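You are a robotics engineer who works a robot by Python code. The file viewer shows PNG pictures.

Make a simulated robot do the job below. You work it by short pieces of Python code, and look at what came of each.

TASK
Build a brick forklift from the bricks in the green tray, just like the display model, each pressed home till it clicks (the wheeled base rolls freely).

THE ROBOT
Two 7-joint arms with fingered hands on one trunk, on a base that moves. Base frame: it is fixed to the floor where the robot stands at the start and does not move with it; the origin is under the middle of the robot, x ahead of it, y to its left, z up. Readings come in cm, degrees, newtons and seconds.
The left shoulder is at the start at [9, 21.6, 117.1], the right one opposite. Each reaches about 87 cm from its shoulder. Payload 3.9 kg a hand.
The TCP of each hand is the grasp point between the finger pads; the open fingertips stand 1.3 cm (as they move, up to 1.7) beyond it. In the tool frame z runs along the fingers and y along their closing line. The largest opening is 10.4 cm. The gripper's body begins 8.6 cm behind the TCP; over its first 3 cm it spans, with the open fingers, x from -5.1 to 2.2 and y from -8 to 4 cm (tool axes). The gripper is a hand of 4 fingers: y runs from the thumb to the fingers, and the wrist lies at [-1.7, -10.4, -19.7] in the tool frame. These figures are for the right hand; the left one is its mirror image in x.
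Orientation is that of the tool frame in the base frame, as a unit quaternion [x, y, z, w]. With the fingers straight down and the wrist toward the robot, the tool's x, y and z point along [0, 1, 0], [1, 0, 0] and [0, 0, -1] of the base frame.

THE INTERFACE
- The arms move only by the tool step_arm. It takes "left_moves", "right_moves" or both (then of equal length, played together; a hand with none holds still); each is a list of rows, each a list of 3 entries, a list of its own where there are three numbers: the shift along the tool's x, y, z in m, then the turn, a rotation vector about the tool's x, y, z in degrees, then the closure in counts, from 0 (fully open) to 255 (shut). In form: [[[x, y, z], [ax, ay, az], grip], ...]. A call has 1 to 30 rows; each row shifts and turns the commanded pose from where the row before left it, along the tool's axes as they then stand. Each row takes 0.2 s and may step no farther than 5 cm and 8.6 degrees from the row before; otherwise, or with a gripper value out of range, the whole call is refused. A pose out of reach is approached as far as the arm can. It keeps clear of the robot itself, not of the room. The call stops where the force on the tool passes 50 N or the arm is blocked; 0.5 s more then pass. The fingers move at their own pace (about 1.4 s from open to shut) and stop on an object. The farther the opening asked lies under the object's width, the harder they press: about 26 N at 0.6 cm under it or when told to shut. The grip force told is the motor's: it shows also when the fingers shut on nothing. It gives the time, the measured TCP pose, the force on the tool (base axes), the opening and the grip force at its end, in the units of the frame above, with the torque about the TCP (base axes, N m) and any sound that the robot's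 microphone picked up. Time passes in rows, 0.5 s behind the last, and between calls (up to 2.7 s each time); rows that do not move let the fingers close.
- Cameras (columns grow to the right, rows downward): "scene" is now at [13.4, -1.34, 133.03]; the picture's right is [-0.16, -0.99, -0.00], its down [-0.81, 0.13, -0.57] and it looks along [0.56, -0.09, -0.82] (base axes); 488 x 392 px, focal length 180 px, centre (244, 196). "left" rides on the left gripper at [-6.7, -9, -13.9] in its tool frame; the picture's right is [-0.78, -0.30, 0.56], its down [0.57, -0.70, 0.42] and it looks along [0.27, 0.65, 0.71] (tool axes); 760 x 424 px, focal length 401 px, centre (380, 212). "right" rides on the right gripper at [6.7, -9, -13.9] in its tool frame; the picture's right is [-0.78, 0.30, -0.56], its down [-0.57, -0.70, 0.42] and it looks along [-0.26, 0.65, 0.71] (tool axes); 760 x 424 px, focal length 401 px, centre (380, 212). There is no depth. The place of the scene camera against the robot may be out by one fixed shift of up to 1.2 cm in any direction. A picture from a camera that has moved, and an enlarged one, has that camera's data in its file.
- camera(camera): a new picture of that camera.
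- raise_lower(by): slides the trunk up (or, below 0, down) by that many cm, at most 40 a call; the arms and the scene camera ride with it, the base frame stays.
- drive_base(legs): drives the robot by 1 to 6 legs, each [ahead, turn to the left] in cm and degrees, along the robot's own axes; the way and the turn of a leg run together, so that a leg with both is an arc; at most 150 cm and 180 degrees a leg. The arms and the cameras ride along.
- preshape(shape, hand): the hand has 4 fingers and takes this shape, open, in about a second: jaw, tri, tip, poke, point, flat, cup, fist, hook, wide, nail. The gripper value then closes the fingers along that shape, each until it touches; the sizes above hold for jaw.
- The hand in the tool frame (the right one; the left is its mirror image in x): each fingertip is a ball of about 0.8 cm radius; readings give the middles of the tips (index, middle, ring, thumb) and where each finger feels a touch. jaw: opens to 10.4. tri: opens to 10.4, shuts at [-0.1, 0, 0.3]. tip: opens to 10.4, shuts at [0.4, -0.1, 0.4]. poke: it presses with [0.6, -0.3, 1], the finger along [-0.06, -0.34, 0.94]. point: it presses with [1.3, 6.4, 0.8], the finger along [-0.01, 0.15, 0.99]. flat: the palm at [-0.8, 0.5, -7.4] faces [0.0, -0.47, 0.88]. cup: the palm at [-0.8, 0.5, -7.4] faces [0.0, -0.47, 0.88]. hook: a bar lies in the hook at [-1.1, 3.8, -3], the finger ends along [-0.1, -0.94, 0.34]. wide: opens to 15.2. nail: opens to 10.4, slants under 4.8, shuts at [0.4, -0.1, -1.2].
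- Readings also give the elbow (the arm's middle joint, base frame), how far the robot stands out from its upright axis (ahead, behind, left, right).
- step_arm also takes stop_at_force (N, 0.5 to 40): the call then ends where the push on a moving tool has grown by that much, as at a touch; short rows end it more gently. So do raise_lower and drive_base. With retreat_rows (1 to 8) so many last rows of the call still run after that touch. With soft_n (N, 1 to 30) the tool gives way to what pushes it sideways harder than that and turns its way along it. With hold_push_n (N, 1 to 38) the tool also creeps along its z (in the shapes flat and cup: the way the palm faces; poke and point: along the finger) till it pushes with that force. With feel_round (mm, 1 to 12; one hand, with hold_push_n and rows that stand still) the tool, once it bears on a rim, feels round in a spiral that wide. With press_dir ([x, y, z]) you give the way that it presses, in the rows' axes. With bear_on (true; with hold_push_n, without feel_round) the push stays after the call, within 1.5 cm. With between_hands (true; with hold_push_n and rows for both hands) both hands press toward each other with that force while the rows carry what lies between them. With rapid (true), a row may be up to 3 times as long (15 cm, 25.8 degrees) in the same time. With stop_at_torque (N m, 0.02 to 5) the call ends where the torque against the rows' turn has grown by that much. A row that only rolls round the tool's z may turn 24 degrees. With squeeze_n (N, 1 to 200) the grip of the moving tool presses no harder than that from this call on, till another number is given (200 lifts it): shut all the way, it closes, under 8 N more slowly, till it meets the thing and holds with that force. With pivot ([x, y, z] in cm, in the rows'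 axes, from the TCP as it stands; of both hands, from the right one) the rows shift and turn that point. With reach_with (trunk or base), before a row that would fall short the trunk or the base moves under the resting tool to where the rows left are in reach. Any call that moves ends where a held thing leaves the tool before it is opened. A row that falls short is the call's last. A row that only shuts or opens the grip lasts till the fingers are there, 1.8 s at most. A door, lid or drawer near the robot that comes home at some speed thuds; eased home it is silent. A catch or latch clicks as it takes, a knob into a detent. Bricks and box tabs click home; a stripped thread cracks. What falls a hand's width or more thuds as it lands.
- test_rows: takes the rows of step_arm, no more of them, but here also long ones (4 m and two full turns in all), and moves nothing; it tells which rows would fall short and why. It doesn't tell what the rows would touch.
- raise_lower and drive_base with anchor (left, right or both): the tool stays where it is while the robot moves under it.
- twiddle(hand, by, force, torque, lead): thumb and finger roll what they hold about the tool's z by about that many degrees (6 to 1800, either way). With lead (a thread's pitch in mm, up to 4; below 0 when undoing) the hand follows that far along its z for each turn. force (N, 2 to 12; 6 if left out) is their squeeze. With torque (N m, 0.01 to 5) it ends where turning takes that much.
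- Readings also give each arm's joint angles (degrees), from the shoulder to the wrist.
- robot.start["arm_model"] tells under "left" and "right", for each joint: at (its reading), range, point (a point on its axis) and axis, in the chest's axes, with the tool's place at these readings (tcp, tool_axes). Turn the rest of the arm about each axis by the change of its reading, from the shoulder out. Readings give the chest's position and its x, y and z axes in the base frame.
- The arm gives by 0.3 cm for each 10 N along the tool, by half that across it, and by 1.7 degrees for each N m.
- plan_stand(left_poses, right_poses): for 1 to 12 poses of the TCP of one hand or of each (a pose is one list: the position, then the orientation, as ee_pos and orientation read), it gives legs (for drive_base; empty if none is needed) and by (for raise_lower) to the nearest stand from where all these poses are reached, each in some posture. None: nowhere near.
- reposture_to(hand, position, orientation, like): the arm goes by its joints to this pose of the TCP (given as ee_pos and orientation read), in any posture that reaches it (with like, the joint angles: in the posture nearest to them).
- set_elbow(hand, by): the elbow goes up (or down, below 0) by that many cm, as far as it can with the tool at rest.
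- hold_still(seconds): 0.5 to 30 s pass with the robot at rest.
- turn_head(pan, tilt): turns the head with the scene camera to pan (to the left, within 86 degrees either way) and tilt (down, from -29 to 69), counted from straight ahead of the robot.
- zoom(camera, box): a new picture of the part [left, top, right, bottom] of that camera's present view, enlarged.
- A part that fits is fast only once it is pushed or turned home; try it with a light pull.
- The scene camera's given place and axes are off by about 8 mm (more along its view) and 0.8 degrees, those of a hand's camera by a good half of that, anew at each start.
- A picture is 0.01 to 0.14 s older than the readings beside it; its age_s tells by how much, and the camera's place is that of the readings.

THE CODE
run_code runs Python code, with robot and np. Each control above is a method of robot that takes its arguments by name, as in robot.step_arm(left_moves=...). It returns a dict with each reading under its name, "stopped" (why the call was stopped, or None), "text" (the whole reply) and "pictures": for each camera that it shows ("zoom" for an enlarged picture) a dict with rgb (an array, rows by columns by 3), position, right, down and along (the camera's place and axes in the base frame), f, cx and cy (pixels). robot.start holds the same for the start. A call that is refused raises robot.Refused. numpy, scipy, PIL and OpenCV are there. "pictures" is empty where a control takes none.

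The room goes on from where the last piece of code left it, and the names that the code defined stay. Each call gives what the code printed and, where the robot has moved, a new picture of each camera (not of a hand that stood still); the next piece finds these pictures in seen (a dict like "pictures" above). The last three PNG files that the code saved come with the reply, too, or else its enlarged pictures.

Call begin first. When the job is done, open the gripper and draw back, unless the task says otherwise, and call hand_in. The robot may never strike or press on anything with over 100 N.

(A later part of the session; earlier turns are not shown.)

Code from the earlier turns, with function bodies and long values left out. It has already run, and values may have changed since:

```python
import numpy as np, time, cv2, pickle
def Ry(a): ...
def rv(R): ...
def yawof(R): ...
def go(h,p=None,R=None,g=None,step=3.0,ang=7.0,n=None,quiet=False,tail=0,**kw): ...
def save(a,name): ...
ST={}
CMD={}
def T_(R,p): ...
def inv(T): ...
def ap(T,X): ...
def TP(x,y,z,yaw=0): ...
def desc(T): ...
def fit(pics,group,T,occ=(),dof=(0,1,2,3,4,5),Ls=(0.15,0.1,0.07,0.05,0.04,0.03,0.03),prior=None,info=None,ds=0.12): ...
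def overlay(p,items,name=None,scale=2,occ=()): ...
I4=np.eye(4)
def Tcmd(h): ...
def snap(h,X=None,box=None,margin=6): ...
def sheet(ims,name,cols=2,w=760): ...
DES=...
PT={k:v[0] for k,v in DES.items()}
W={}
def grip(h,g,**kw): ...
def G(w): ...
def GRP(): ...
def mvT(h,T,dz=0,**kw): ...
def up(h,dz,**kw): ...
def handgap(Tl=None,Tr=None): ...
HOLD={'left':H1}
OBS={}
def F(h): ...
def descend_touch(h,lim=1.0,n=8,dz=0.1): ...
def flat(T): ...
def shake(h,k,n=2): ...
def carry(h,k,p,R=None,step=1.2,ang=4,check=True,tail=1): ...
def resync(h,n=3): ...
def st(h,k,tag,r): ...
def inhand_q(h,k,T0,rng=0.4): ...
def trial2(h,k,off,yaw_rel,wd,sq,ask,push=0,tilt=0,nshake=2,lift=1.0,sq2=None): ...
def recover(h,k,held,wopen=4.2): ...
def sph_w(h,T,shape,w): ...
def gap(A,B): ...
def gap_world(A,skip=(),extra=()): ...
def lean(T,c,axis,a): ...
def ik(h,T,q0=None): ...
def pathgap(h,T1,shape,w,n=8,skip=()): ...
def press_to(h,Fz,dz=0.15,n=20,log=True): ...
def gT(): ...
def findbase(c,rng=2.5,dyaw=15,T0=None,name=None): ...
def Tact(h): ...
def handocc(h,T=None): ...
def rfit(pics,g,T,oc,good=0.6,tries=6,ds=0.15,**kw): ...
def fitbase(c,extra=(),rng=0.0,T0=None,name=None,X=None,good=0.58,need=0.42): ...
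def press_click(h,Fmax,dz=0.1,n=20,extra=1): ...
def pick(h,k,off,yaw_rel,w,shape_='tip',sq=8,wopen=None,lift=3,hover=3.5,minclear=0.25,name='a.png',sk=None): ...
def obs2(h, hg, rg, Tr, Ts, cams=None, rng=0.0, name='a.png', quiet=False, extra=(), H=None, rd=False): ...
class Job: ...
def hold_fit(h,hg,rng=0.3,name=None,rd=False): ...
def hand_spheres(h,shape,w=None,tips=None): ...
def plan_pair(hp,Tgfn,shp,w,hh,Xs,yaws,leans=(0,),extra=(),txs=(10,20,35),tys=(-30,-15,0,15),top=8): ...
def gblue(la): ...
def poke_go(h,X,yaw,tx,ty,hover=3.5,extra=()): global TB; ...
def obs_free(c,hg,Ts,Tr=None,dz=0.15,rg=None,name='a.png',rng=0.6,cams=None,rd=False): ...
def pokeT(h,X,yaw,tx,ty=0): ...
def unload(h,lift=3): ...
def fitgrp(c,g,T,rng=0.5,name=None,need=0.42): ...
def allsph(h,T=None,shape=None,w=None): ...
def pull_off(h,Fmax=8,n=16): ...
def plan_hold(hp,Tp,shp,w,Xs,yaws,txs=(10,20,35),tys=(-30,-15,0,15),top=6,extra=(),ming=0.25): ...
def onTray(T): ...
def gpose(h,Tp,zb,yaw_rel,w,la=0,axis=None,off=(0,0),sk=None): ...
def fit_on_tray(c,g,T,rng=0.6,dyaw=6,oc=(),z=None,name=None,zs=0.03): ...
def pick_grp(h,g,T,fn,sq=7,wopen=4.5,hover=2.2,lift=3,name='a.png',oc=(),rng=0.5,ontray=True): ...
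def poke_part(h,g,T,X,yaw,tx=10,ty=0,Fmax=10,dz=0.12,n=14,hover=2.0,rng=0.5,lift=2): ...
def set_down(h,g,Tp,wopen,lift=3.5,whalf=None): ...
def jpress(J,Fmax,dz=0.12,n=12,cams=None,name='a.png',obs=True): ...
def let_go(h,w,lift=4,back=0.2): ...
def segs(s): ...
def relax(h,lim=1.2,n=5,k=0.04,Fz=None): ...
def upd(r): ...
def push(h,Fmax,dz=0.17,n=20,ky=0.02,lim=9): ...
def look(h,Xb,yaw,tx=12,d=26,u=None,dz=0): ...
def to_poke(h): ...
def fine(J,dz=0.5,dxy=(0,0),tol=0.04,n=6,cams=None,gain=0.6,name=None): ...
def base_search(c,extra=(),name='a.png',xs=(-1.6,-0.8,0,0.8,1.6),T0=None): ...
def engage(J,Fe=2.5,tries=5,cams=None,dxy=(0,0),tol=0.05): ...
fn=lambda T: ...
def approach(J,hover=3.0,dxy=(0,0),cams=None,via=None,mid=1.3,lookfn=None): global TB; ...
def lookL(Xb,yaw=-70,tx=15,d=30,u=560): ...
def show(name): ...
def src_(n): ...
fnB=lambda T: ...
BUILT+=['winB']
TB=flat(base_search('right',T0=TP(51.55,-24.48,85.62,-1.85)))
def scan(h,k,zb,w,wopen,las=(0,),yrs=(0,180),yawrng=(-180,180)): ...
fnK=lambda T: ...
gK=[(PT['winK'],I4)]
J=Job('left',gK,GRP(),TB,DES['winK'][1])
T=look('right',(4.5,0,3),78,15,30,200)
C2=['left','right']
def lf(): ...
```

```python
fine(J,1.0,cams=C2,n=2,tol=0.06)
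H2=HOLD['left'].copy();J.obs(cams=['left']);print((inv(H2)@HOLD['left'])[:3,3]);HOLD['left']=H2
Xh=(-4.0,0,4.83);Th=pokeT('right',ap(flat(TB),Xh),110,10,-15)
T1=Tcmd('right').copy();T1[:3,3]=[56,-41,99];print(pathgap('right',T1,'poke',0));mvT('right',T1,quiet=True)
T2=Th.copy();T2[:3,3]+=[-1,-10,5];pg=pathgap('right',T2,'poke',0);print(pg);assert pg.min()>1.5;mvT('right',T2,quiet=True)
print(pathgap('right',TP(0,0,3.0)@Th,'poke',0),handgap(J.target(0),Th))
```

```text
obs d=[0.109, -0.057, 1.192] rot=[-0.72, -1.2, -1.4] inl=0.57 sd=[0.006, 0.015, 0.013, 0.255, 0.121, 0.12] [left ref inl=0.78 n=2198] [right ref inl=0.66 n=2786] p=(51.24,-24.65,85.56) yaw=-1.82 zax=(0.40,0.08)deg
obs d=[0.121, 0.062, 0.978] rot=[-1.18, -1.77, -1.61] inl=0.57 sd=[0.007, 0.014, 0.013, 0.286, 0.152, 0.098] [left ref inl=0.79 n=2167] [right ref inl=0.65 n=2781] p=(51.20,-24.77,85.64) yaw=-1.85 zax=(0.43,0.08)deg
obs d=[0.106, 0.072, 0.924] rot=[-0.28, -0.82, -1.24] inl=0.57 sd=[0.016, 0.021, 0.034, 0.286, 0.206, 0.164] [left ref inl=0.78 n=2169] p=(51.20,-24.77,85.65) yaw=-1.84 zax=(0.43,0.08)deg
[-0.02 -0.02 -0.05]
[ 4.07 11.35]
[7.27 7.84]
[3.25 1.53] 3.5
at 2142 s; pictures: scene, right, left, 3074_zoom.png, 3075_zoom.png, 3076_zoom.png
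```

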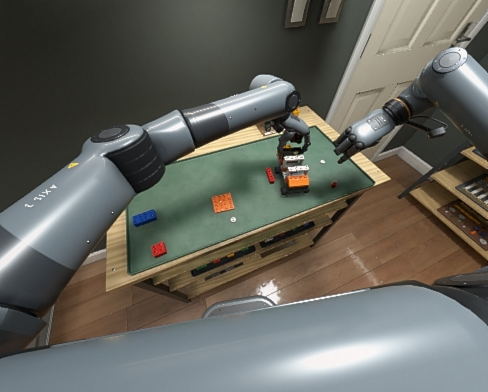

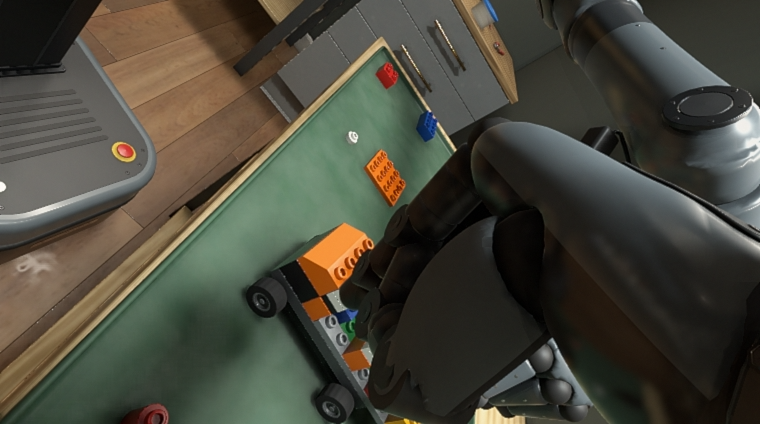

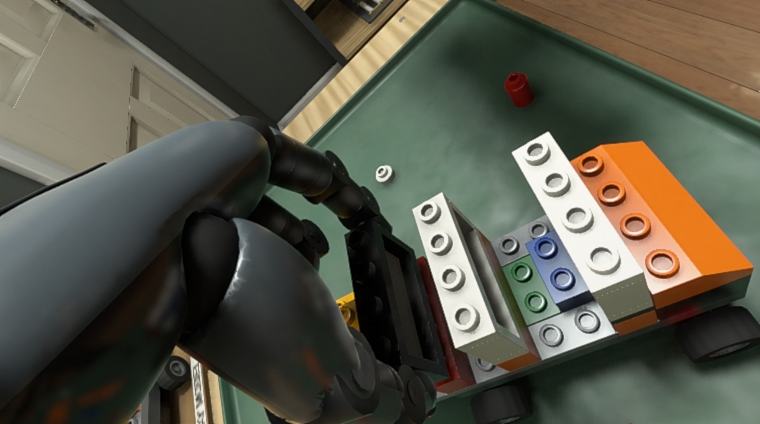

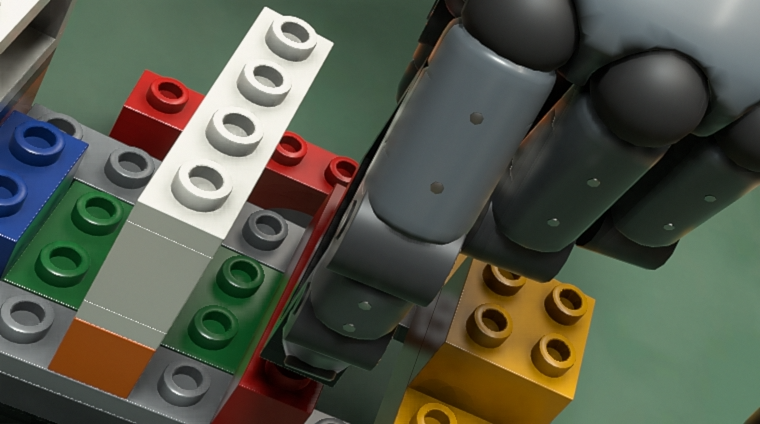

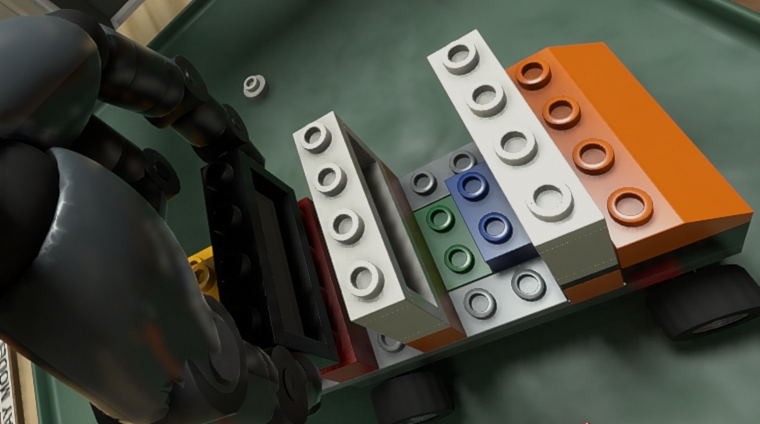

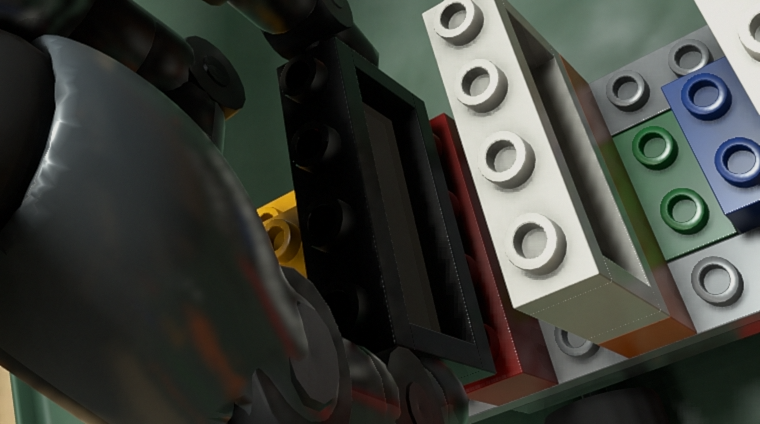

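```python
show('fit');show('dirgrad');show('setcam');show('Z')
snap0=snap
GAM=[1.0]
def snap(h,X=None,box=None,margin=6):
    p=snap0(h,X,box,margin)
    if GAM[0]!=1.0:
        p=dict(p);p['rgb']=(255*(p['rgb']/255.)**GAM[0]).astype(np.uint8)
    return p
GAM[0]=0.5
for i in range(3):
    HOLD['left']=H2.copy();J.obs(cams=['left'],name='a.png');print(HOLD['left'][:3,3],rv(H2[:3,:3].T@HOLD['left'][:3,:3]))
```

```text
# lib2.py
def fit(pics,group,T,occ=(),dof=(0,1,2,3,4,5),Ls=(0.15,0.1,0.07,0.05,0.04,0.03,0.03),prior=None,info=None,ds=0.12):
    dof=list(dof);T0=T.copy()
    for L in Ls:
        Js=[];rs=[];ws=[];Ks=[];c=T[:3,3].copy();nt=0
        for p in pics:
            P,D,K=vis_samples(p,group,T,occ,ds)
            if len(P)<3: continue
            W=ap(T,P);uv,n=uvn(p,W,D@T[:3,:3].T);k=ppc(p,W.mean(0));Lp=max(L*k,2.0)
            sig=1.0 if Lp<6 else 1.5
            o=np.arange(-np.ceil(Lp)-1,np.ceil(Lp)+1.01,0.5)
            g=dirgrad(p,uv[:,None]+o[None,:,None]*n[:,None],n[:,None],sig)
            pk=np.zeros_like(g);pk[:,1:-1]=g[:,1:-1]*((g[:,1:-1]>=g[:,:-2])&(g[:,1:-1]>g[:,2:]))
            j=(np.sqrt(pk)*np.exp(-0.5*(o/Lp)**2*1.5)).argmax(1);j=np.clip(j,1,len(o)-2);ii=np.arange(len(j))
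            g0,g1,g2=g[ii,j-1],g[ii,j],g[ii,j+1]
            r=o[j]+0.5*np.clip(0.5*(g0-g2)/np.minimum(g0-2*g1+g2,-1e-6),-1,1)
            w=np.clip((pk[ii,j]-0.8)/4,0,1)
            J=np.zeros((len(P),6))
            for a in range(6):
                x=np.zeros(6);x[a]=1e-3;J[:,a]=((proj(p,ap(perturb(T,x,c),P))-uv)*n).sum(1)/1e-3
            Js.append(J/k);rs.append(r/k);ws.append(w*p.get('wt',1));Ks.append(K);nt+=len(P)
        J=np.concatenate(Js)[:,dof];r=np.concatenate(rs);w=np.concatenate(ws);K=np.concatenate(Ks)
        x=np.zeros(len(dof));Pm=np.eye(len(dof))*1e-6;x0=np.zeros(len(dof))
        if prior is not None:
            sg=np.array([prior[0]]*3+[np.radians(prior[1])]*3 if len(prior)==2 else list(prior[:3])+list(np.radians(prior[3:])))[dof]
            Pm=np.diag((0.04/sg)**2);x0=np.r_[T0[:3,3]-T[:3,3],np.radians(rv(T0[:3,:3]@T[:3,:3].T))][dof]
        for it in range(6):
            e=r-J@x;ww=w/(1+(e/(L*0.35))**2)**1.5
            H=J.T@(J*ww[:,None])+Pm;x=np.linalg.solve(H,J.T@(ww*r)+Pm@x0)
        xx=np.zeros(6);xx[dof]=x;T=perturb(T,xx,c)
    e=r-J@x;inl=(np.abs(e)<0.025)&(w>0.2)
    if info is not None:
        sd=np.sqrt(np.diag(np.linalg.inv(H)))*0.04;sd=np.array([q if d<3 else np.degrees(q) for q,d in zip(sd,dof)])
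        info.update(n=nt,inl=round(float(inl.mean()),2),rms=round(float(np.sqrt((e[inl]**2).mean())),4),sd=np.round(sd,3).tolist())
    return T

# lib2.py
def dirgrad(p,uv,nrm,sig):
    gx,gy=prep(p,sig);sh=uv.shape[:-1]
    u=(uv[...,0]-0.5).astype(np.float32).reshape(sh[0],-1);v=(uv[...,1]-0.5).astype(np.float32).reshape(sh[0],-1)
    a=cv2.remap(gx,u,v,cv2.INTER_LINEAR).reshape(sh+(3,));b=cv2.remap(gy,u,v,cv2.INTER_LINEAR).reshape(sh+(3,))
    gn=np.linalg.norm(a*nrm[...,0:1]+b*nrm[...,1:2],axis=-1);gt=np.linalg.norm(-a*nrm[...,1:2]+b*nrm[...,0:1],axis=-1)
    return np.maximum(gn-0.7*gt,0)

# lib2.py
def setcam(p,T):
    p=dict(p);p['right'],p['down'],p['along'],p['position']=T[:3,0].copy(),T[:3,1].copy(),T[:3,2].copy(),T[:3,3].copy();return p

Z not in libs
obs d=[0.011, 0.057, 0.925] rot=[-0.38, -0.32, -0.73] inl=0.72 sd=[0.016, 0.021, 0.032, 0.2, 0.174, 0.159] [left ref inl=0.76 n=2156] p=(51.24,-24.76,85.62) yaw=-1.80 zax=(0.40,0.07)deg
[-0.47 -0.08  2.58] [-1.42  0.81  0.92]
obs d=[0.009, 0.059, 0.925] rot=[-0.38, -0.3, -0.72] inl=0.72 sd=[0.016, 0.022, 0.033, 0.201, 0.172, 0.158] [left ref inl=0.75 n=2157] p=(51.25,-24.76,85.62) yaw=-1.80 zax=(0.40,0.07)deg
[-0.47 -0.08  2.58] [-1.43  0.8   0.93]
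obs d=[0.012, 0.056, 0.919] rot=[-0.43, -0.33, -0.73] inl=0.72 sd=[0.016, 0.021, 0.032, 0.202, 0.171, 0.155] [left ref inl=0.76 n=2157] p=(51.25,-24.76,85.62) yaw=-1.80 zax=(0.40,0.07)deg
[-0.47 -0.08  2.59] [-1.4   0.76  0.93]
at 2142 s; pictures: a.png
```

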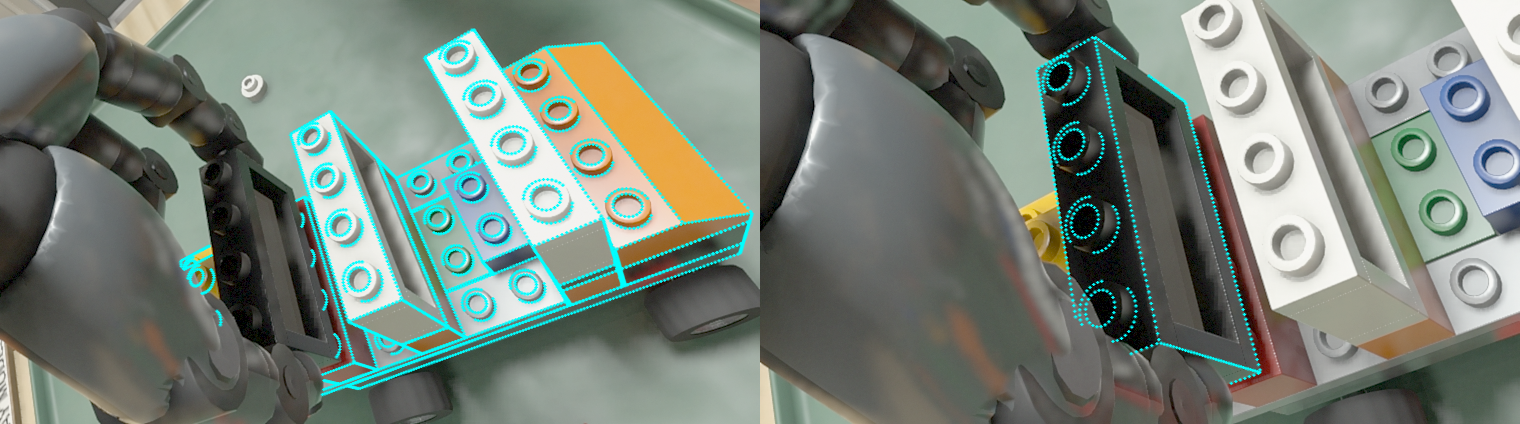

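```python
TB=flat(J.Tr);resync('right')
Tb=poke_go('right',Xh,110,10,-15,hover=3.0,extra=[(a,Tcmd('left')@HOLD['left']@b) for a,b in gK])
```

```text
resync right [-0.18 -0.01  0.05] [0.03 0.14 0.23]
path [3.4  1.53]
p=(51.70,-24.63,85.60) yaw=-2.19 zax=(-0.08,0.07)deg 0.86
path [ 3.44 -0.29]
at 2147 s; pictures: scene, right, a.png
```

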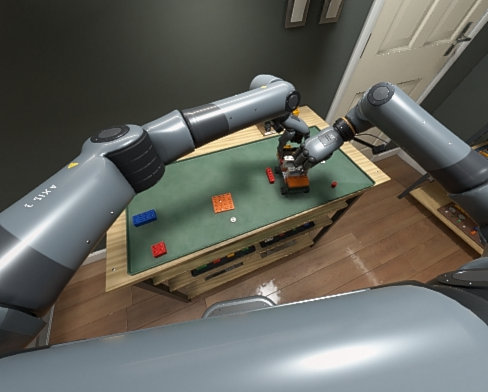

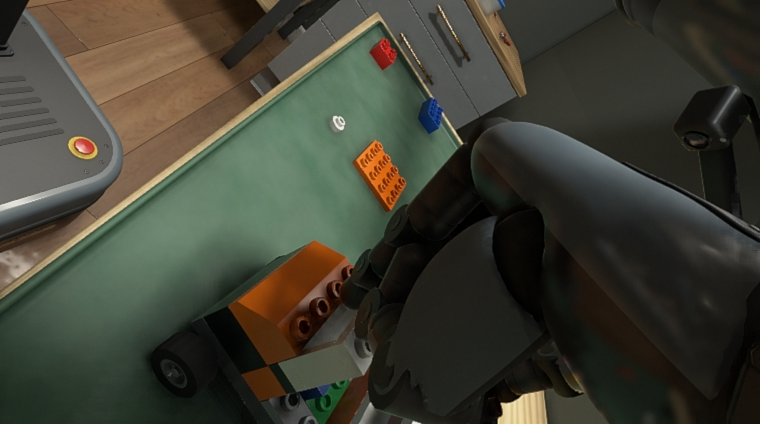

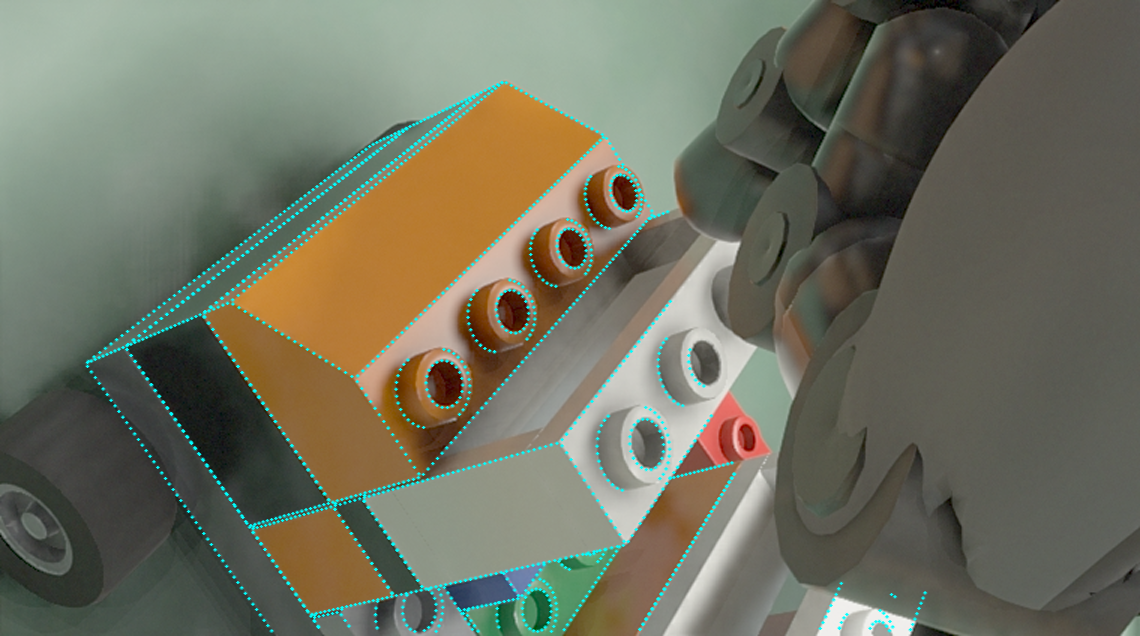

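```python
go('right',CMD['right'][0]+[-0.12,0,0],tail=3,quiet=True);print(F('right'))
descend_touch('right',lim=3.0,n=12,dz=0.1)
relax('right',lim=0.8,Fz=4.5)
J.obs(cams=['left'],name='a.png')
```

```text
[0.45 0.26 0.  ]
touch after 12 F [ 0.05  0.01 -0.11] M [0.01, 0.0, 0.0] {}
relax right [-0.48 -0.47  3.18]
obs d=[-0.079, 0.043, 0.92] rot=[-0.36, -0.27, -0.7] inl=0.77 sd=[0.015, 0.02, 0.03, 0.199, 0.167, 0.152] [left ref inl=0.71 n=1793] p=(51.34,-24.75,85.63) yaw=-1.79 zax=(0.31,0.12)deg
at 2161 s; pictures: scene, right, a.png
```

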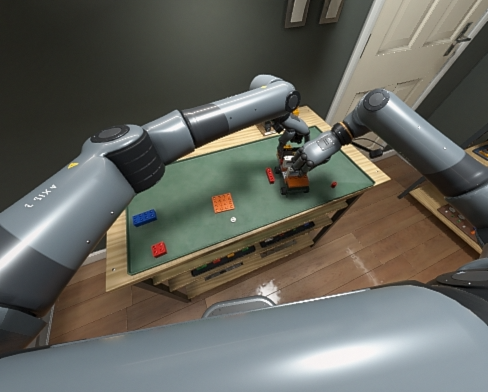

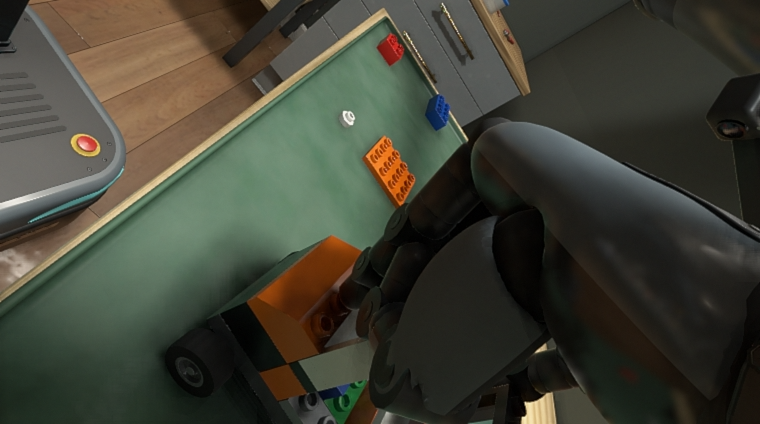

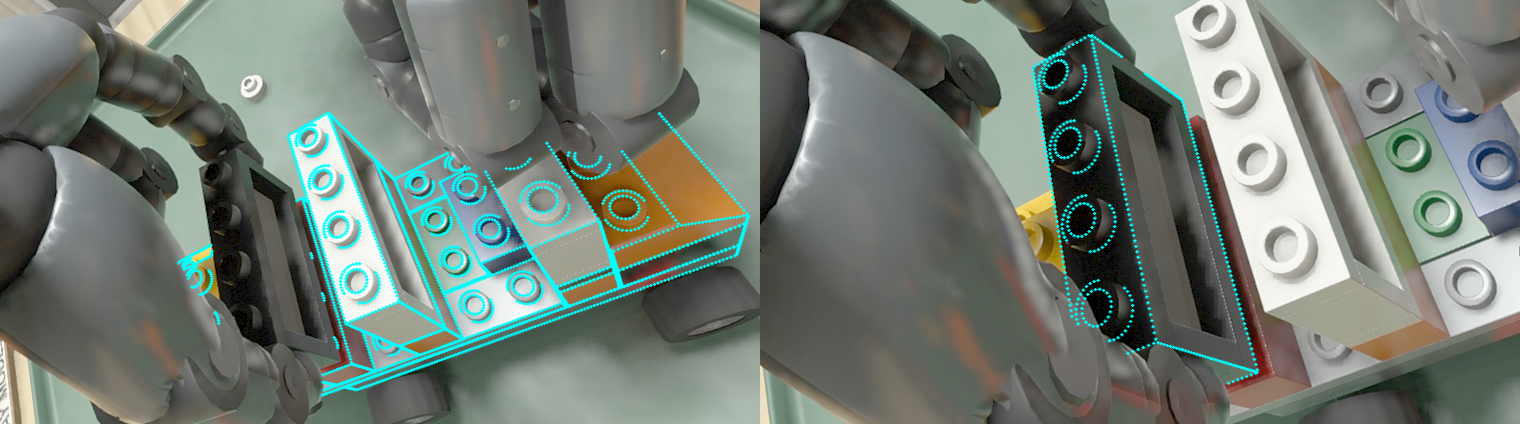

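```python
print({k:v for k,v in ST.items() if 'touch' in k or 'feel' in k})
relax('right',lim=1.0,Fz=6)
C1=['left']
J.obs(cams=C1)
J.to(0.7,rot=True);J.obs(cams=C1)
print(engage(J,Fe=2.5,tries=2,cams=C1),F('right'))
```

```text
{'left_touch': [[-0.86, 2.96, 0.43], None, None, [-0.12, -3.27, 0.39]], 'right_touch': [[0.85, -0.05, 0.91], None, None, None]}
relax right [ 0.25 -0.57  5.75]
obs d=[-0.109, 0.062, 0.945] rot=[-0.35, -0.3, -0.64] inl=0.76 sd=[0.015, 0.021, 0.031, 0.206, 0.162, 0.152] [left ref inl=0.72 n=1778] p=(51.37,-24.76,85.61) yaw=-1.81 zax=(0.32,0.10)deg
obs d=[-0.006, -0.004, 0.767] rot=[0.08, -0.07, -0.16] inl=0.74 sd=[0.015, 0.021, 0.031, 0.213, 0.175, 0.149] [left ref inl=0.72 n=1816] p=(51.38,-24.79,85.53) yaw=-1.66 zax=(0.22,0.27)deg
obs d=[-0.018, -0.044, 0.541] rot=[0.16, -0.02, -0.19] inl=0.75 sd=[0.015, 0.021, 0.03, 0.199, 0.16, 0.149] [left ref inl=0.71 n=1805] p=(51.40,-24.75,85.58) yaw=-1.64 zax=(0.21,0.31)deg
obs d=[-0.063, -0.078, 0.43] rot=[0.13, 0.03, -0.15] inl=0.75 sd=[0.014, 0.019, 0.029, 0.204, 0.159, 0.143] [left ref inl=0.73 n=1790] p=(51.45,-24.69,85.64) yaw=-1.67 zax=(0.28,0.28)deg
obs d=[-0.062, -0.082, 0.436] rot=[0.06, -0.22, -0.17] inl=0.78 sd=[0.014, 0.02, 0.03, 0.212, 0.164, 0.145] [left ref inl=0.71 n=1801] p=(51.49,-24.64,85.65) yaw=-1.69 zax=(0.33,0.27)deg
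obs d=[-0.094, -0.016, 0.443] rot=[0.08, -0.09, -0.14] inl=0.78 sd=[0.015, 0.021, 0.031, 0.204, 0.167, 0.151] [left ref inl=0.71 n=1806] p=(51.56,-24.66,85.66) yaw=-1.66 zax=(0.26,0.29)deg
Fz [-0.2, 0.2, 1.1, 1.5, 2.9] last F [0.13 0.05 2.9 ] M [0.04, 0.0, 0.07] []
obs d=[-0.393, 0.292, 0.61] rot=[1.67, 2.06, 0.99] inl=0.64 sd=[0.019, 0.033, 0.037, 0.319, 0.173, 0.242] [left ref inl=0.7 n=1824] p=(51.51,-24.70,85.37) yaw=-1.66 zax=(0.30,0.31)deg
obs d=[-0.395, 0.282, 0.63] rot=[1.48, 1.19, 0.77] inl=0.66 sd=[0.018, 0.032, 0.035, 0.323, 0.161, 0.242] [left ref inl=0.7 n=1760] p=(51.55,-24.70,85.55) yaw=-1.66 zax=(0.30,0.35)deg
obs d=[-0.14, 0.135, 0.439] rot=[1.7, 3.81, 0.53] inl=0.73 sd=[0.015, 0.023, 0.03, 0.253, 0.183, 0.169] [left ref inl=0.68 n=1911] p=(51.60,-24.86,85.44) yaw=-1.67 zax=(0.17,0.36)deg
obs d=[-0.113, 0.107, 0.39] rot=[1.29, 4.88, 0.72] inl=0.68 sd=[0.017, 0.023, 0.034, 0.236, 0.201, 0.163] [left ref inl=0.7 n=1920] p=(51.62,-24.87,85.48) yaw=-1.65 zax=(0.20,0.40)deg
obs d=[-0.123, 0.123, 0.407] rot=[1.69, 6.63, 0.9] inl=0.75 sd=[0.016, 0.022, 0.033, 0.235, 0.188, 0.153] [left ref inl=0.7 n=1886] p=(51.65,-24.84,85.50) yaw=-2.49 zax=(0.12,0.40)deg
obs d=[-0.138, 0.126, 0.459] rot=[1.54, 7.35, 1.01] inl=0.73 sd=[0.016, 0.024, 0.031, 0.285, 0.182, 0.186] [left ref inl=0.72 n=1878] p=(51.68,-24.88,85.53) yaw=-2.82 zax=(0.17,0.40)deg
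Fz [0.5, 2.8] last F [-0.84  1.02  2.8 ] M [0.06, 0.06, -0.04] []
obs d=[-0.127, 0.073, 0.41] rot=[0.47, 9.66, 0.63] inl=0.67 sd=[0.016, 0.026, 0.031, 0.331, 0.18, 0.217] [left ref inl=0.72 n=1894] p=(51.60,-24.87,85.42) yaw=-2.92 zax=(0.23,0.33)deg
False [ 0.89 -2.4   6.04]
at 2178 s; pictures: scene, left, a.png
```

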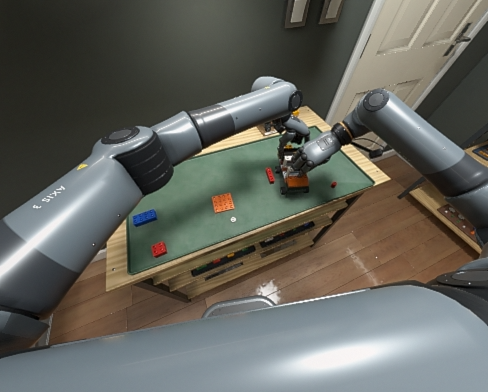

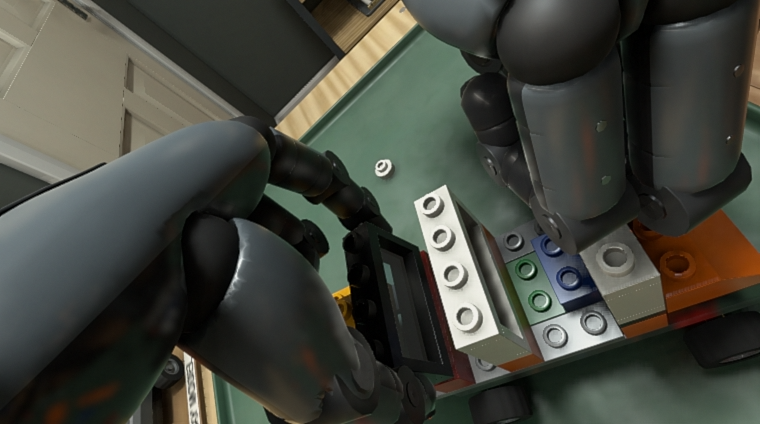

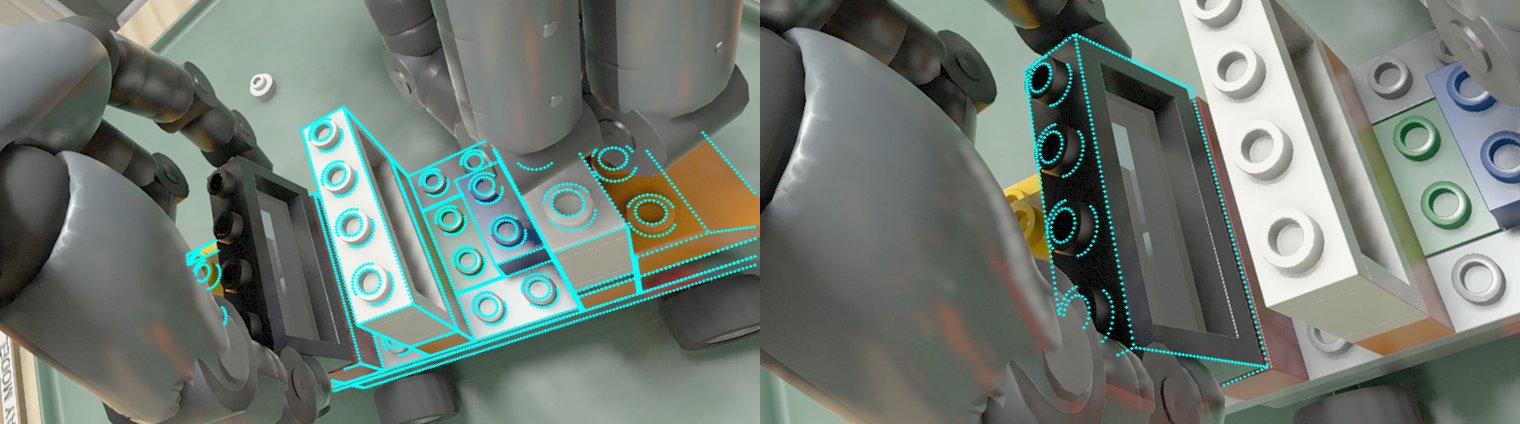

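```python
for i in range(4):
    dx=-np.clip(np.radians(J.a[1])*2.3*0.7,-0.17,0.17)
    if abs(J.a[1])<1.0: break
    f=F('left')
    go('left',CMD['left'][0]+[dx,np.clip(f[1]*0.04,-0.06,0.06),0],tail=3,quiet=True);print(F('left'),F('right'))
    J.obs(cams=C1,name='a.png')
```

```text
[-0.17  1.02  1.97] [ 0.58 -2.61  6.41]
obs d=[-0.136, 0.117, 0.441] rot=[1.36, 7.28, 1.0] inl=0.74 sd=[0.016, 0.026, 0.032, 0.305, 0.184, 0.192] [left ref inl=0.64 n=1860] p=(51.52,-24.83,85.43) yaw=-2.89 zax=(0.23,0.28)deg
[-0.06  0.8   1.86] [-0.43 -2.69  6.52]
obs d=[-0.463, 0.306, 0.669] rot=[2.02, 7.5, 1.74] inl=0.61 sd=[0.023, 0.034, 0.037, 0.373, 0.214, 0.284] [left ref inl=0.69 n=1743] p=(51.45,-24.80,85.44) yaw=-2.90 zax=(0.27,0.23)deg
[0.54 0.43 1.81] [-0.51 -2.67  6.78]
obs d=[-0.13, 0.129, 0.426] rot=[1.84, 2.2, 0.88] inl=0.7 sd=[0.015, 0.022, 0.03, 0.24, 0.176, 0.16] [left ref inl=0.68 n=1713] p=(51.37,-24.77,85.44) yaw=-2.93 zax=(0.31,0.21)deg
[1.07 0.32 2.1 ] [-0.75 -2.58  6.62]
obs d=[-0.347, 0.243, 0.553] rot=[2.15, 3.4, 1.19] inl=0.61 sd=[0.02, 0.034, 0.039, 0.37, 0.19, 0.279] [left ref inl=0.66 n=1763] p=(51.34,-24.75,85.44) yaw=-2.95 zax=(0.34,0.21)deg
at 2182 s; pictures: scene, left, a.png
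```

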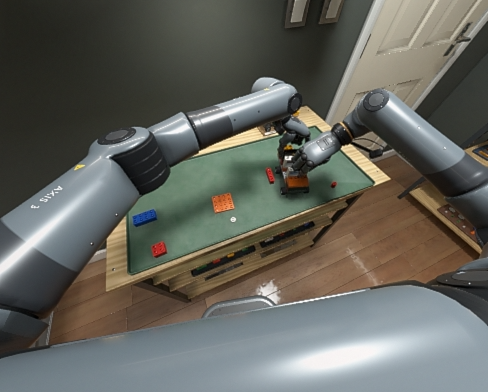

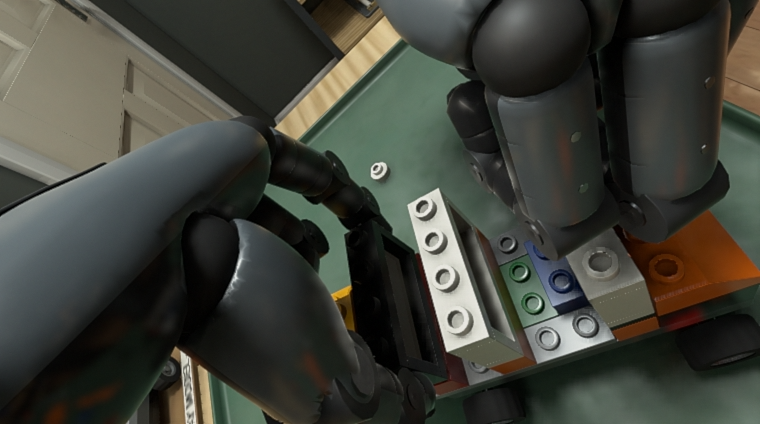

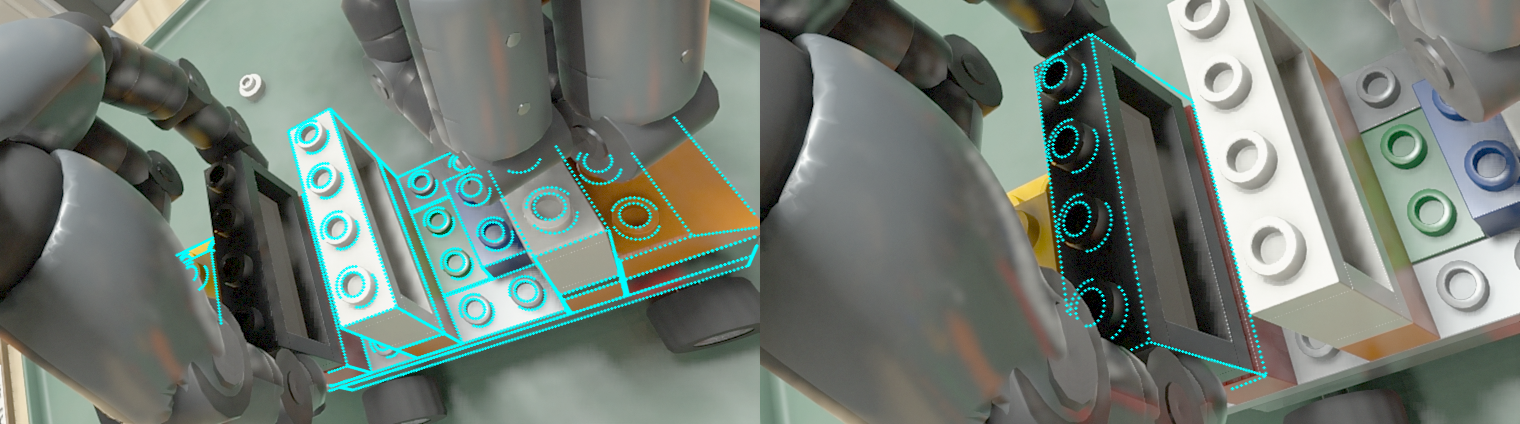

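```python
def obs_seat(J,dz=0.33,ry=0,name='a.png',Ls=(0.1,0.07,0.05,0.04,0.03,0.03),prior=(0.1,5),upd=False,pics=None):
    pics=pics or OBS['pics'];oc=pics[0]['occ']+list(J.rg)
    T0=TP(0,0,dz)@J.Ts;T0=T_(Ry(ry)@T0[:3,:3],T0[:3,3]);inf={}
    T=fit(pics,J.hg,T0,oc,Ls=Ls,info=inf,prior=prior)
    d=T[:3,3]-J.Ts[:3,3];a=rv(T[:3,:3]@J.Ts[:3,:3].T);print('seat fit',np.round(d,3),np.round(a,2),inf['inl'])
    if name: sheet([overlay(q,[(J.hg,T)],scale=1.5,occ=oc) for q in pics],name) if len(pics)>1 else overlay(pics[0],[(J.hg,T)],name,scale=2,occ=oc)
    if upd: HOLD[J.h]=inv(Tcmd(J.h))@J.Tr@T;J.d,J.a=d,a
    return T
for ry in (-2,2,0): obs_seat(J,ry=ry)
save(cv2.resize(OBS['pics'][0]['rgb'],None,fx=2,fy=2,interpolation=cv2.INTER_CUBIC),'b.png')
```

```text
seat fit [ 0.02 -0.    0.34] [-0.27 -1.96  0.17] 0.58
seat fit [-0.01 -0.    0.36] [0.02 1.83 0.32] 0.55
seat fit [0.01 0.   0.32] [0.56 0.06 0.39] 0.74
at 2182 s; pictures: a.png, b.png
```

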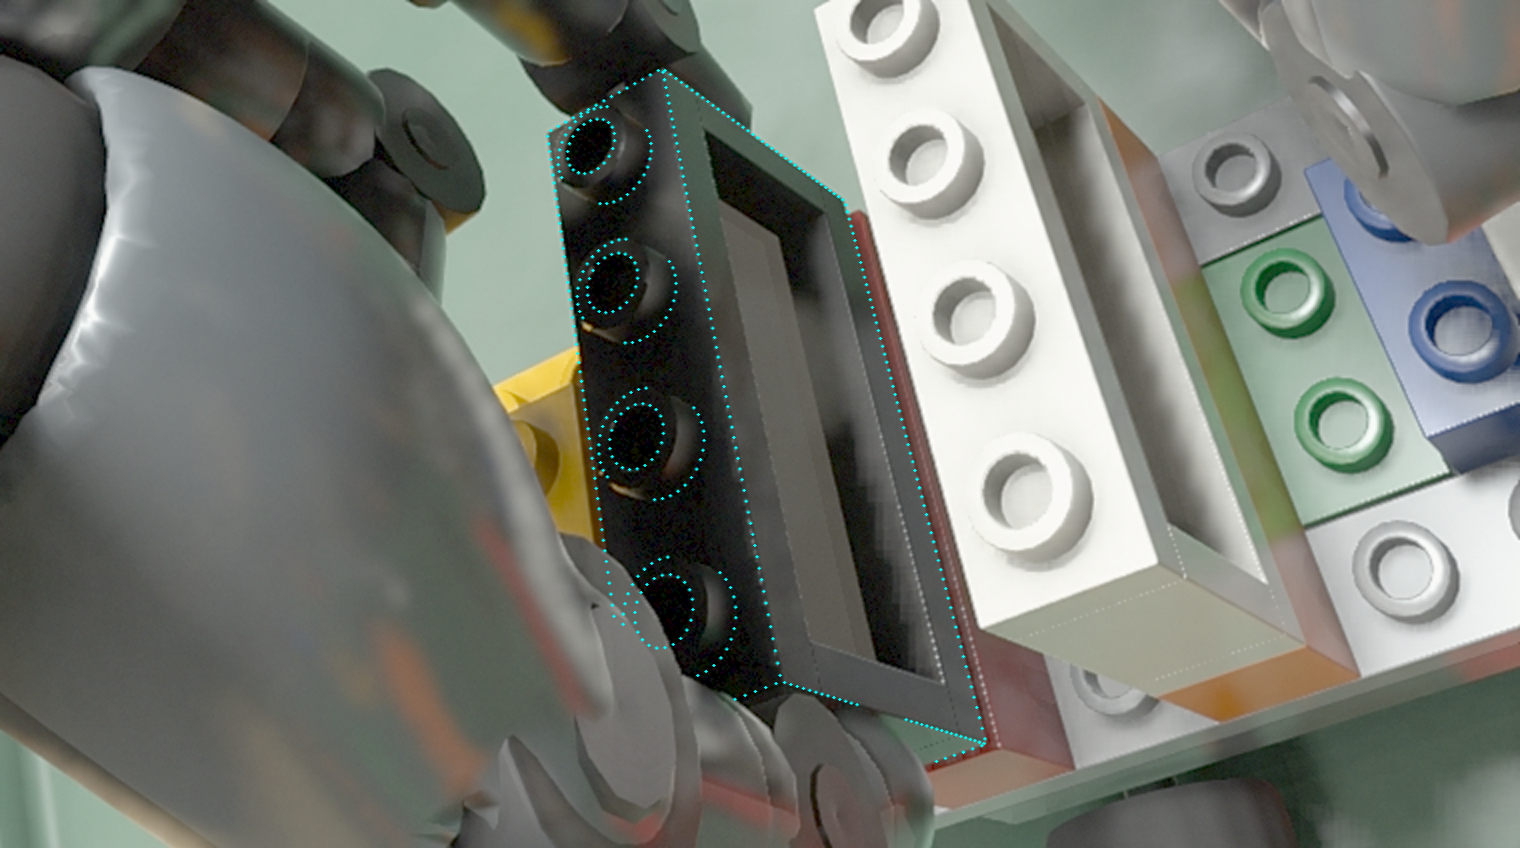

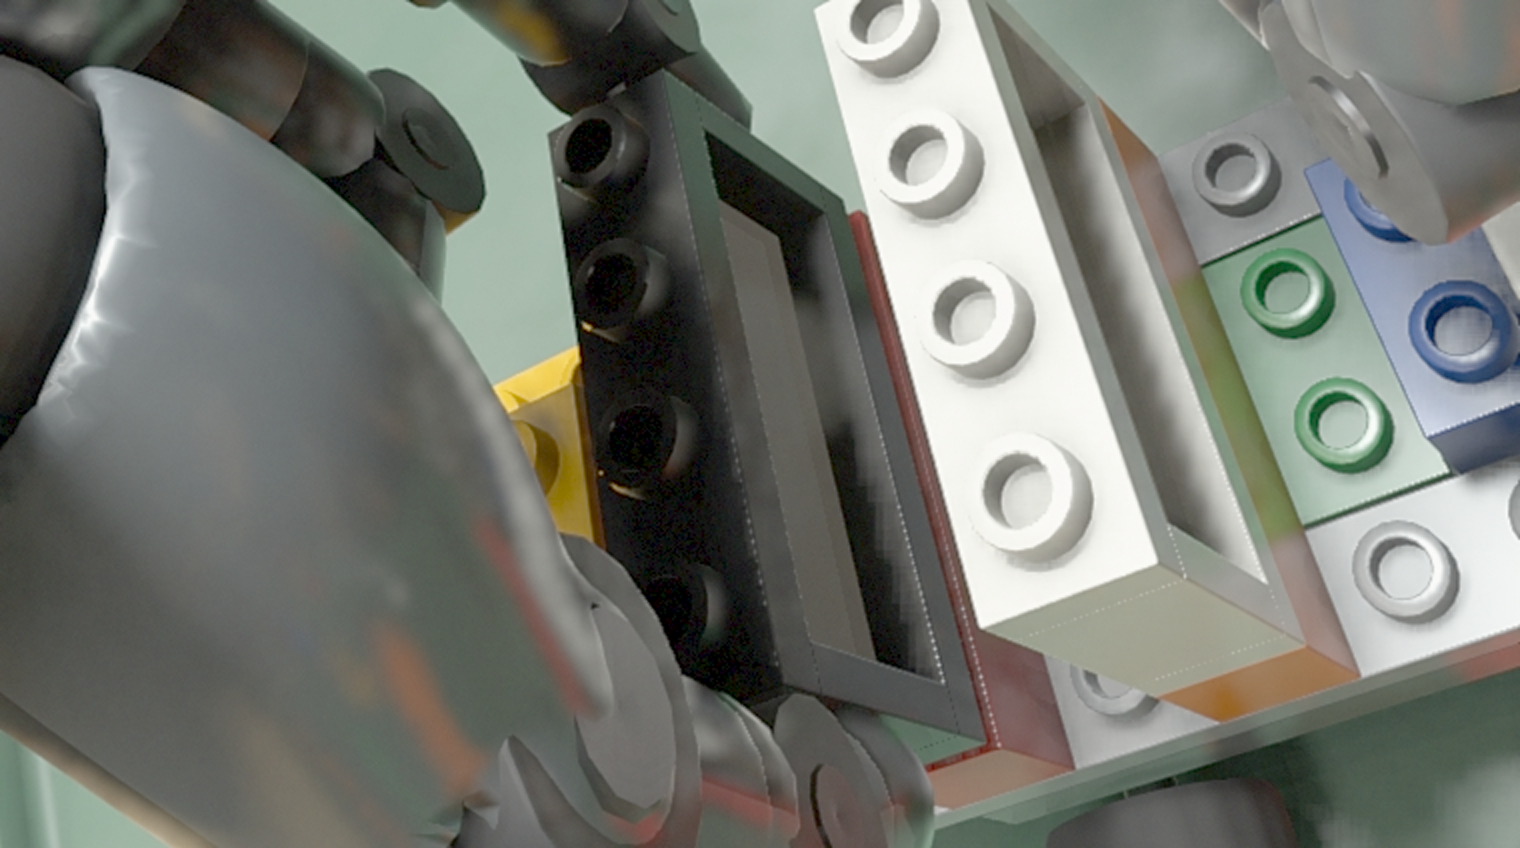

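```python
obs_seat(J,upd=True,name=None)
relax('right',lim=1.0,Fz=7,n=3)
grip('left',255,squeeze_n=15,tail=3,quiet=True);print(ST['left_gripper_width'],F('left'))
r=jpress(J,16,dz=0.2,n=8,obs=False);print(r,F('right'))
try: J.obs(cams=C1)
except RuntimeError as e: print(e)
obs_seat(J,dz=0.0 if r else 0.25)
```

```text
seat fit [0.01 0.   0.32] [0.56 0.06 0.39] 0.74
relax right [-0.12 -0.53  6.39]
5.78 [ 0.16 -0.05  2.71]
   >>> heard click at 2190.1
Fz [6.0, 8.9, 9.6, 9.8, 12.6, 15.9] last F [ 0.06  1.31 15.87] M [0.04, 0.1, -0.07] [(4, {'heard': 'click'})]
True [ 0.06 -0.07  4.66]
obs d=[-0.04, 0.05, 0.032] rot=[0.63, 0.06, 0.5] inl=0.71 sd=[0.019, 0.027, 0.035, 0.245, 0.169, 0.192] [left ref inl=0.7 n=1781] p=(51.31,-24.73,84.74) yaw=-2.85 zax=(0.56,-0.06)deg
seat fit [-0.03  0.04  0.02] [0.55 0.09 0.42] 0.72
at 2191 s; pictures: scene, left, a.png
```

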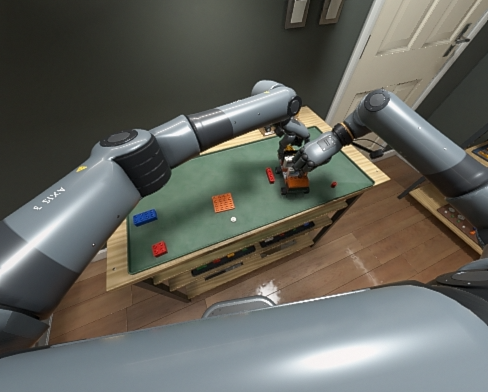

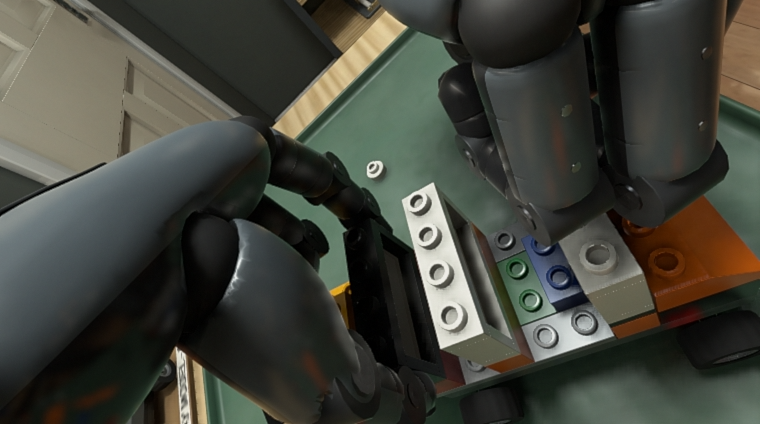

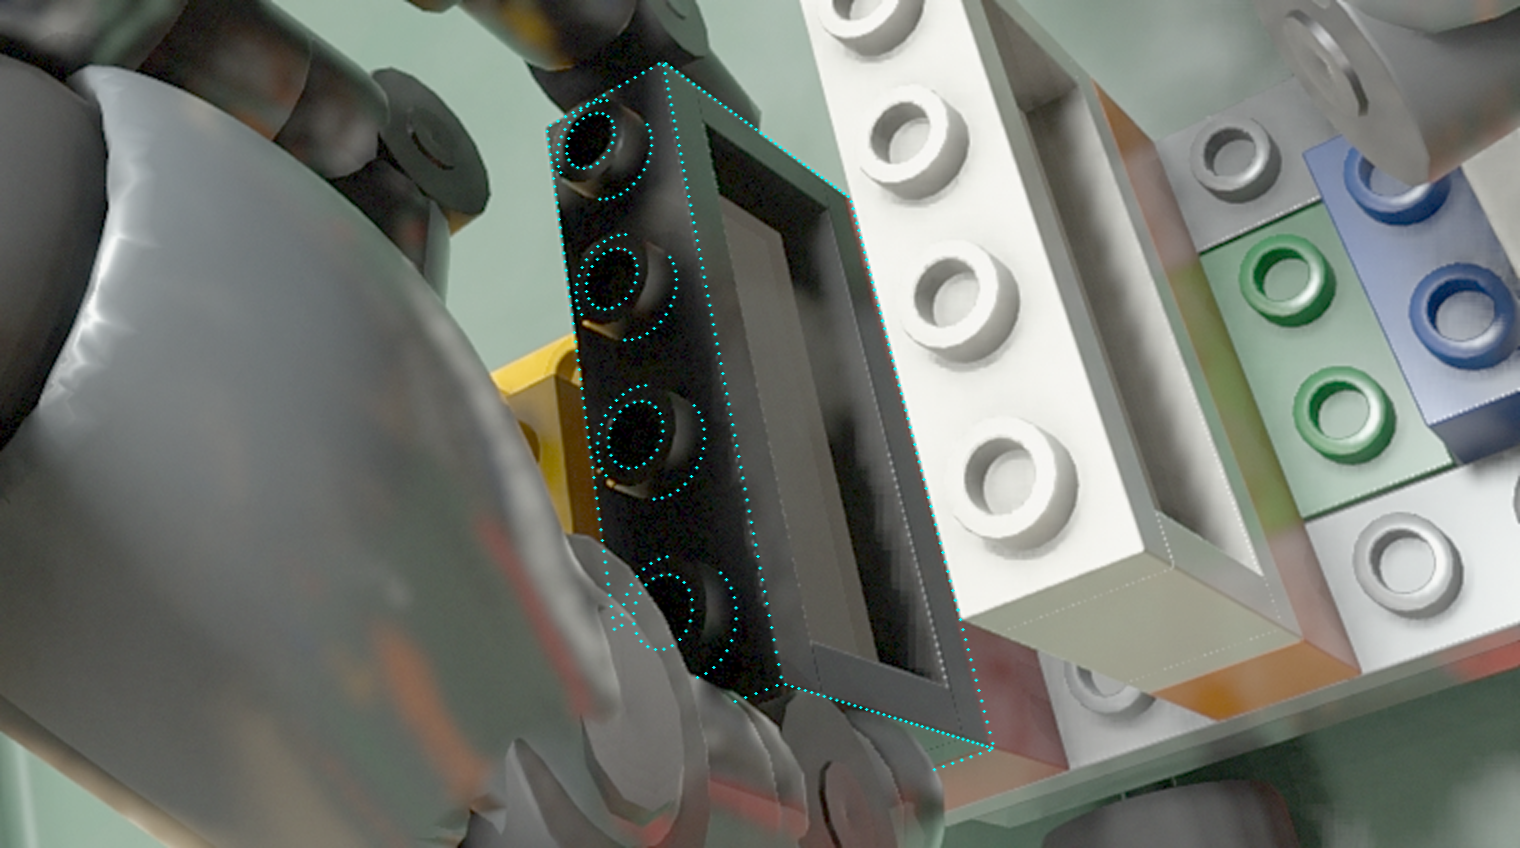

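```python
up('left',0.6,step=0.15,tail=3,quiet=True);print(F('left'),F('right'))
let_go('left',6.34,lift=5,back=0.1)
BUILT+=['winK']
relax('right',lim=0.8,Fz=3,n=3);unload('right',lift=4)
T1=Tcmd('right').copy();T1[:3,3]+=[-1,-10,2];print(pathgap('right',T1,'poke',0));mvT('right',T1,quiet=True)
resync('left');TB=flat(base_search('left',T0=TP(51.4,-24.7,85.62,-2.8)))
```

```text
[1.04 0.23 8.62] [-0.61  0.07  5.73]
relax right [-0.04 -0.1   2.85]
[5.07 2.02]
resync left [ 0.09 -0.05  0.12] [ 0.43 -0.33 -0.2 ]
base [0.68, 0.3, 0.29, 0.26, 0.26] p=(51.39,-24.58,85.61) yaw=-3.38 zax=(0.12,-0.08)deg
at 2206 s; pictures: scene, right, left, a.png
```

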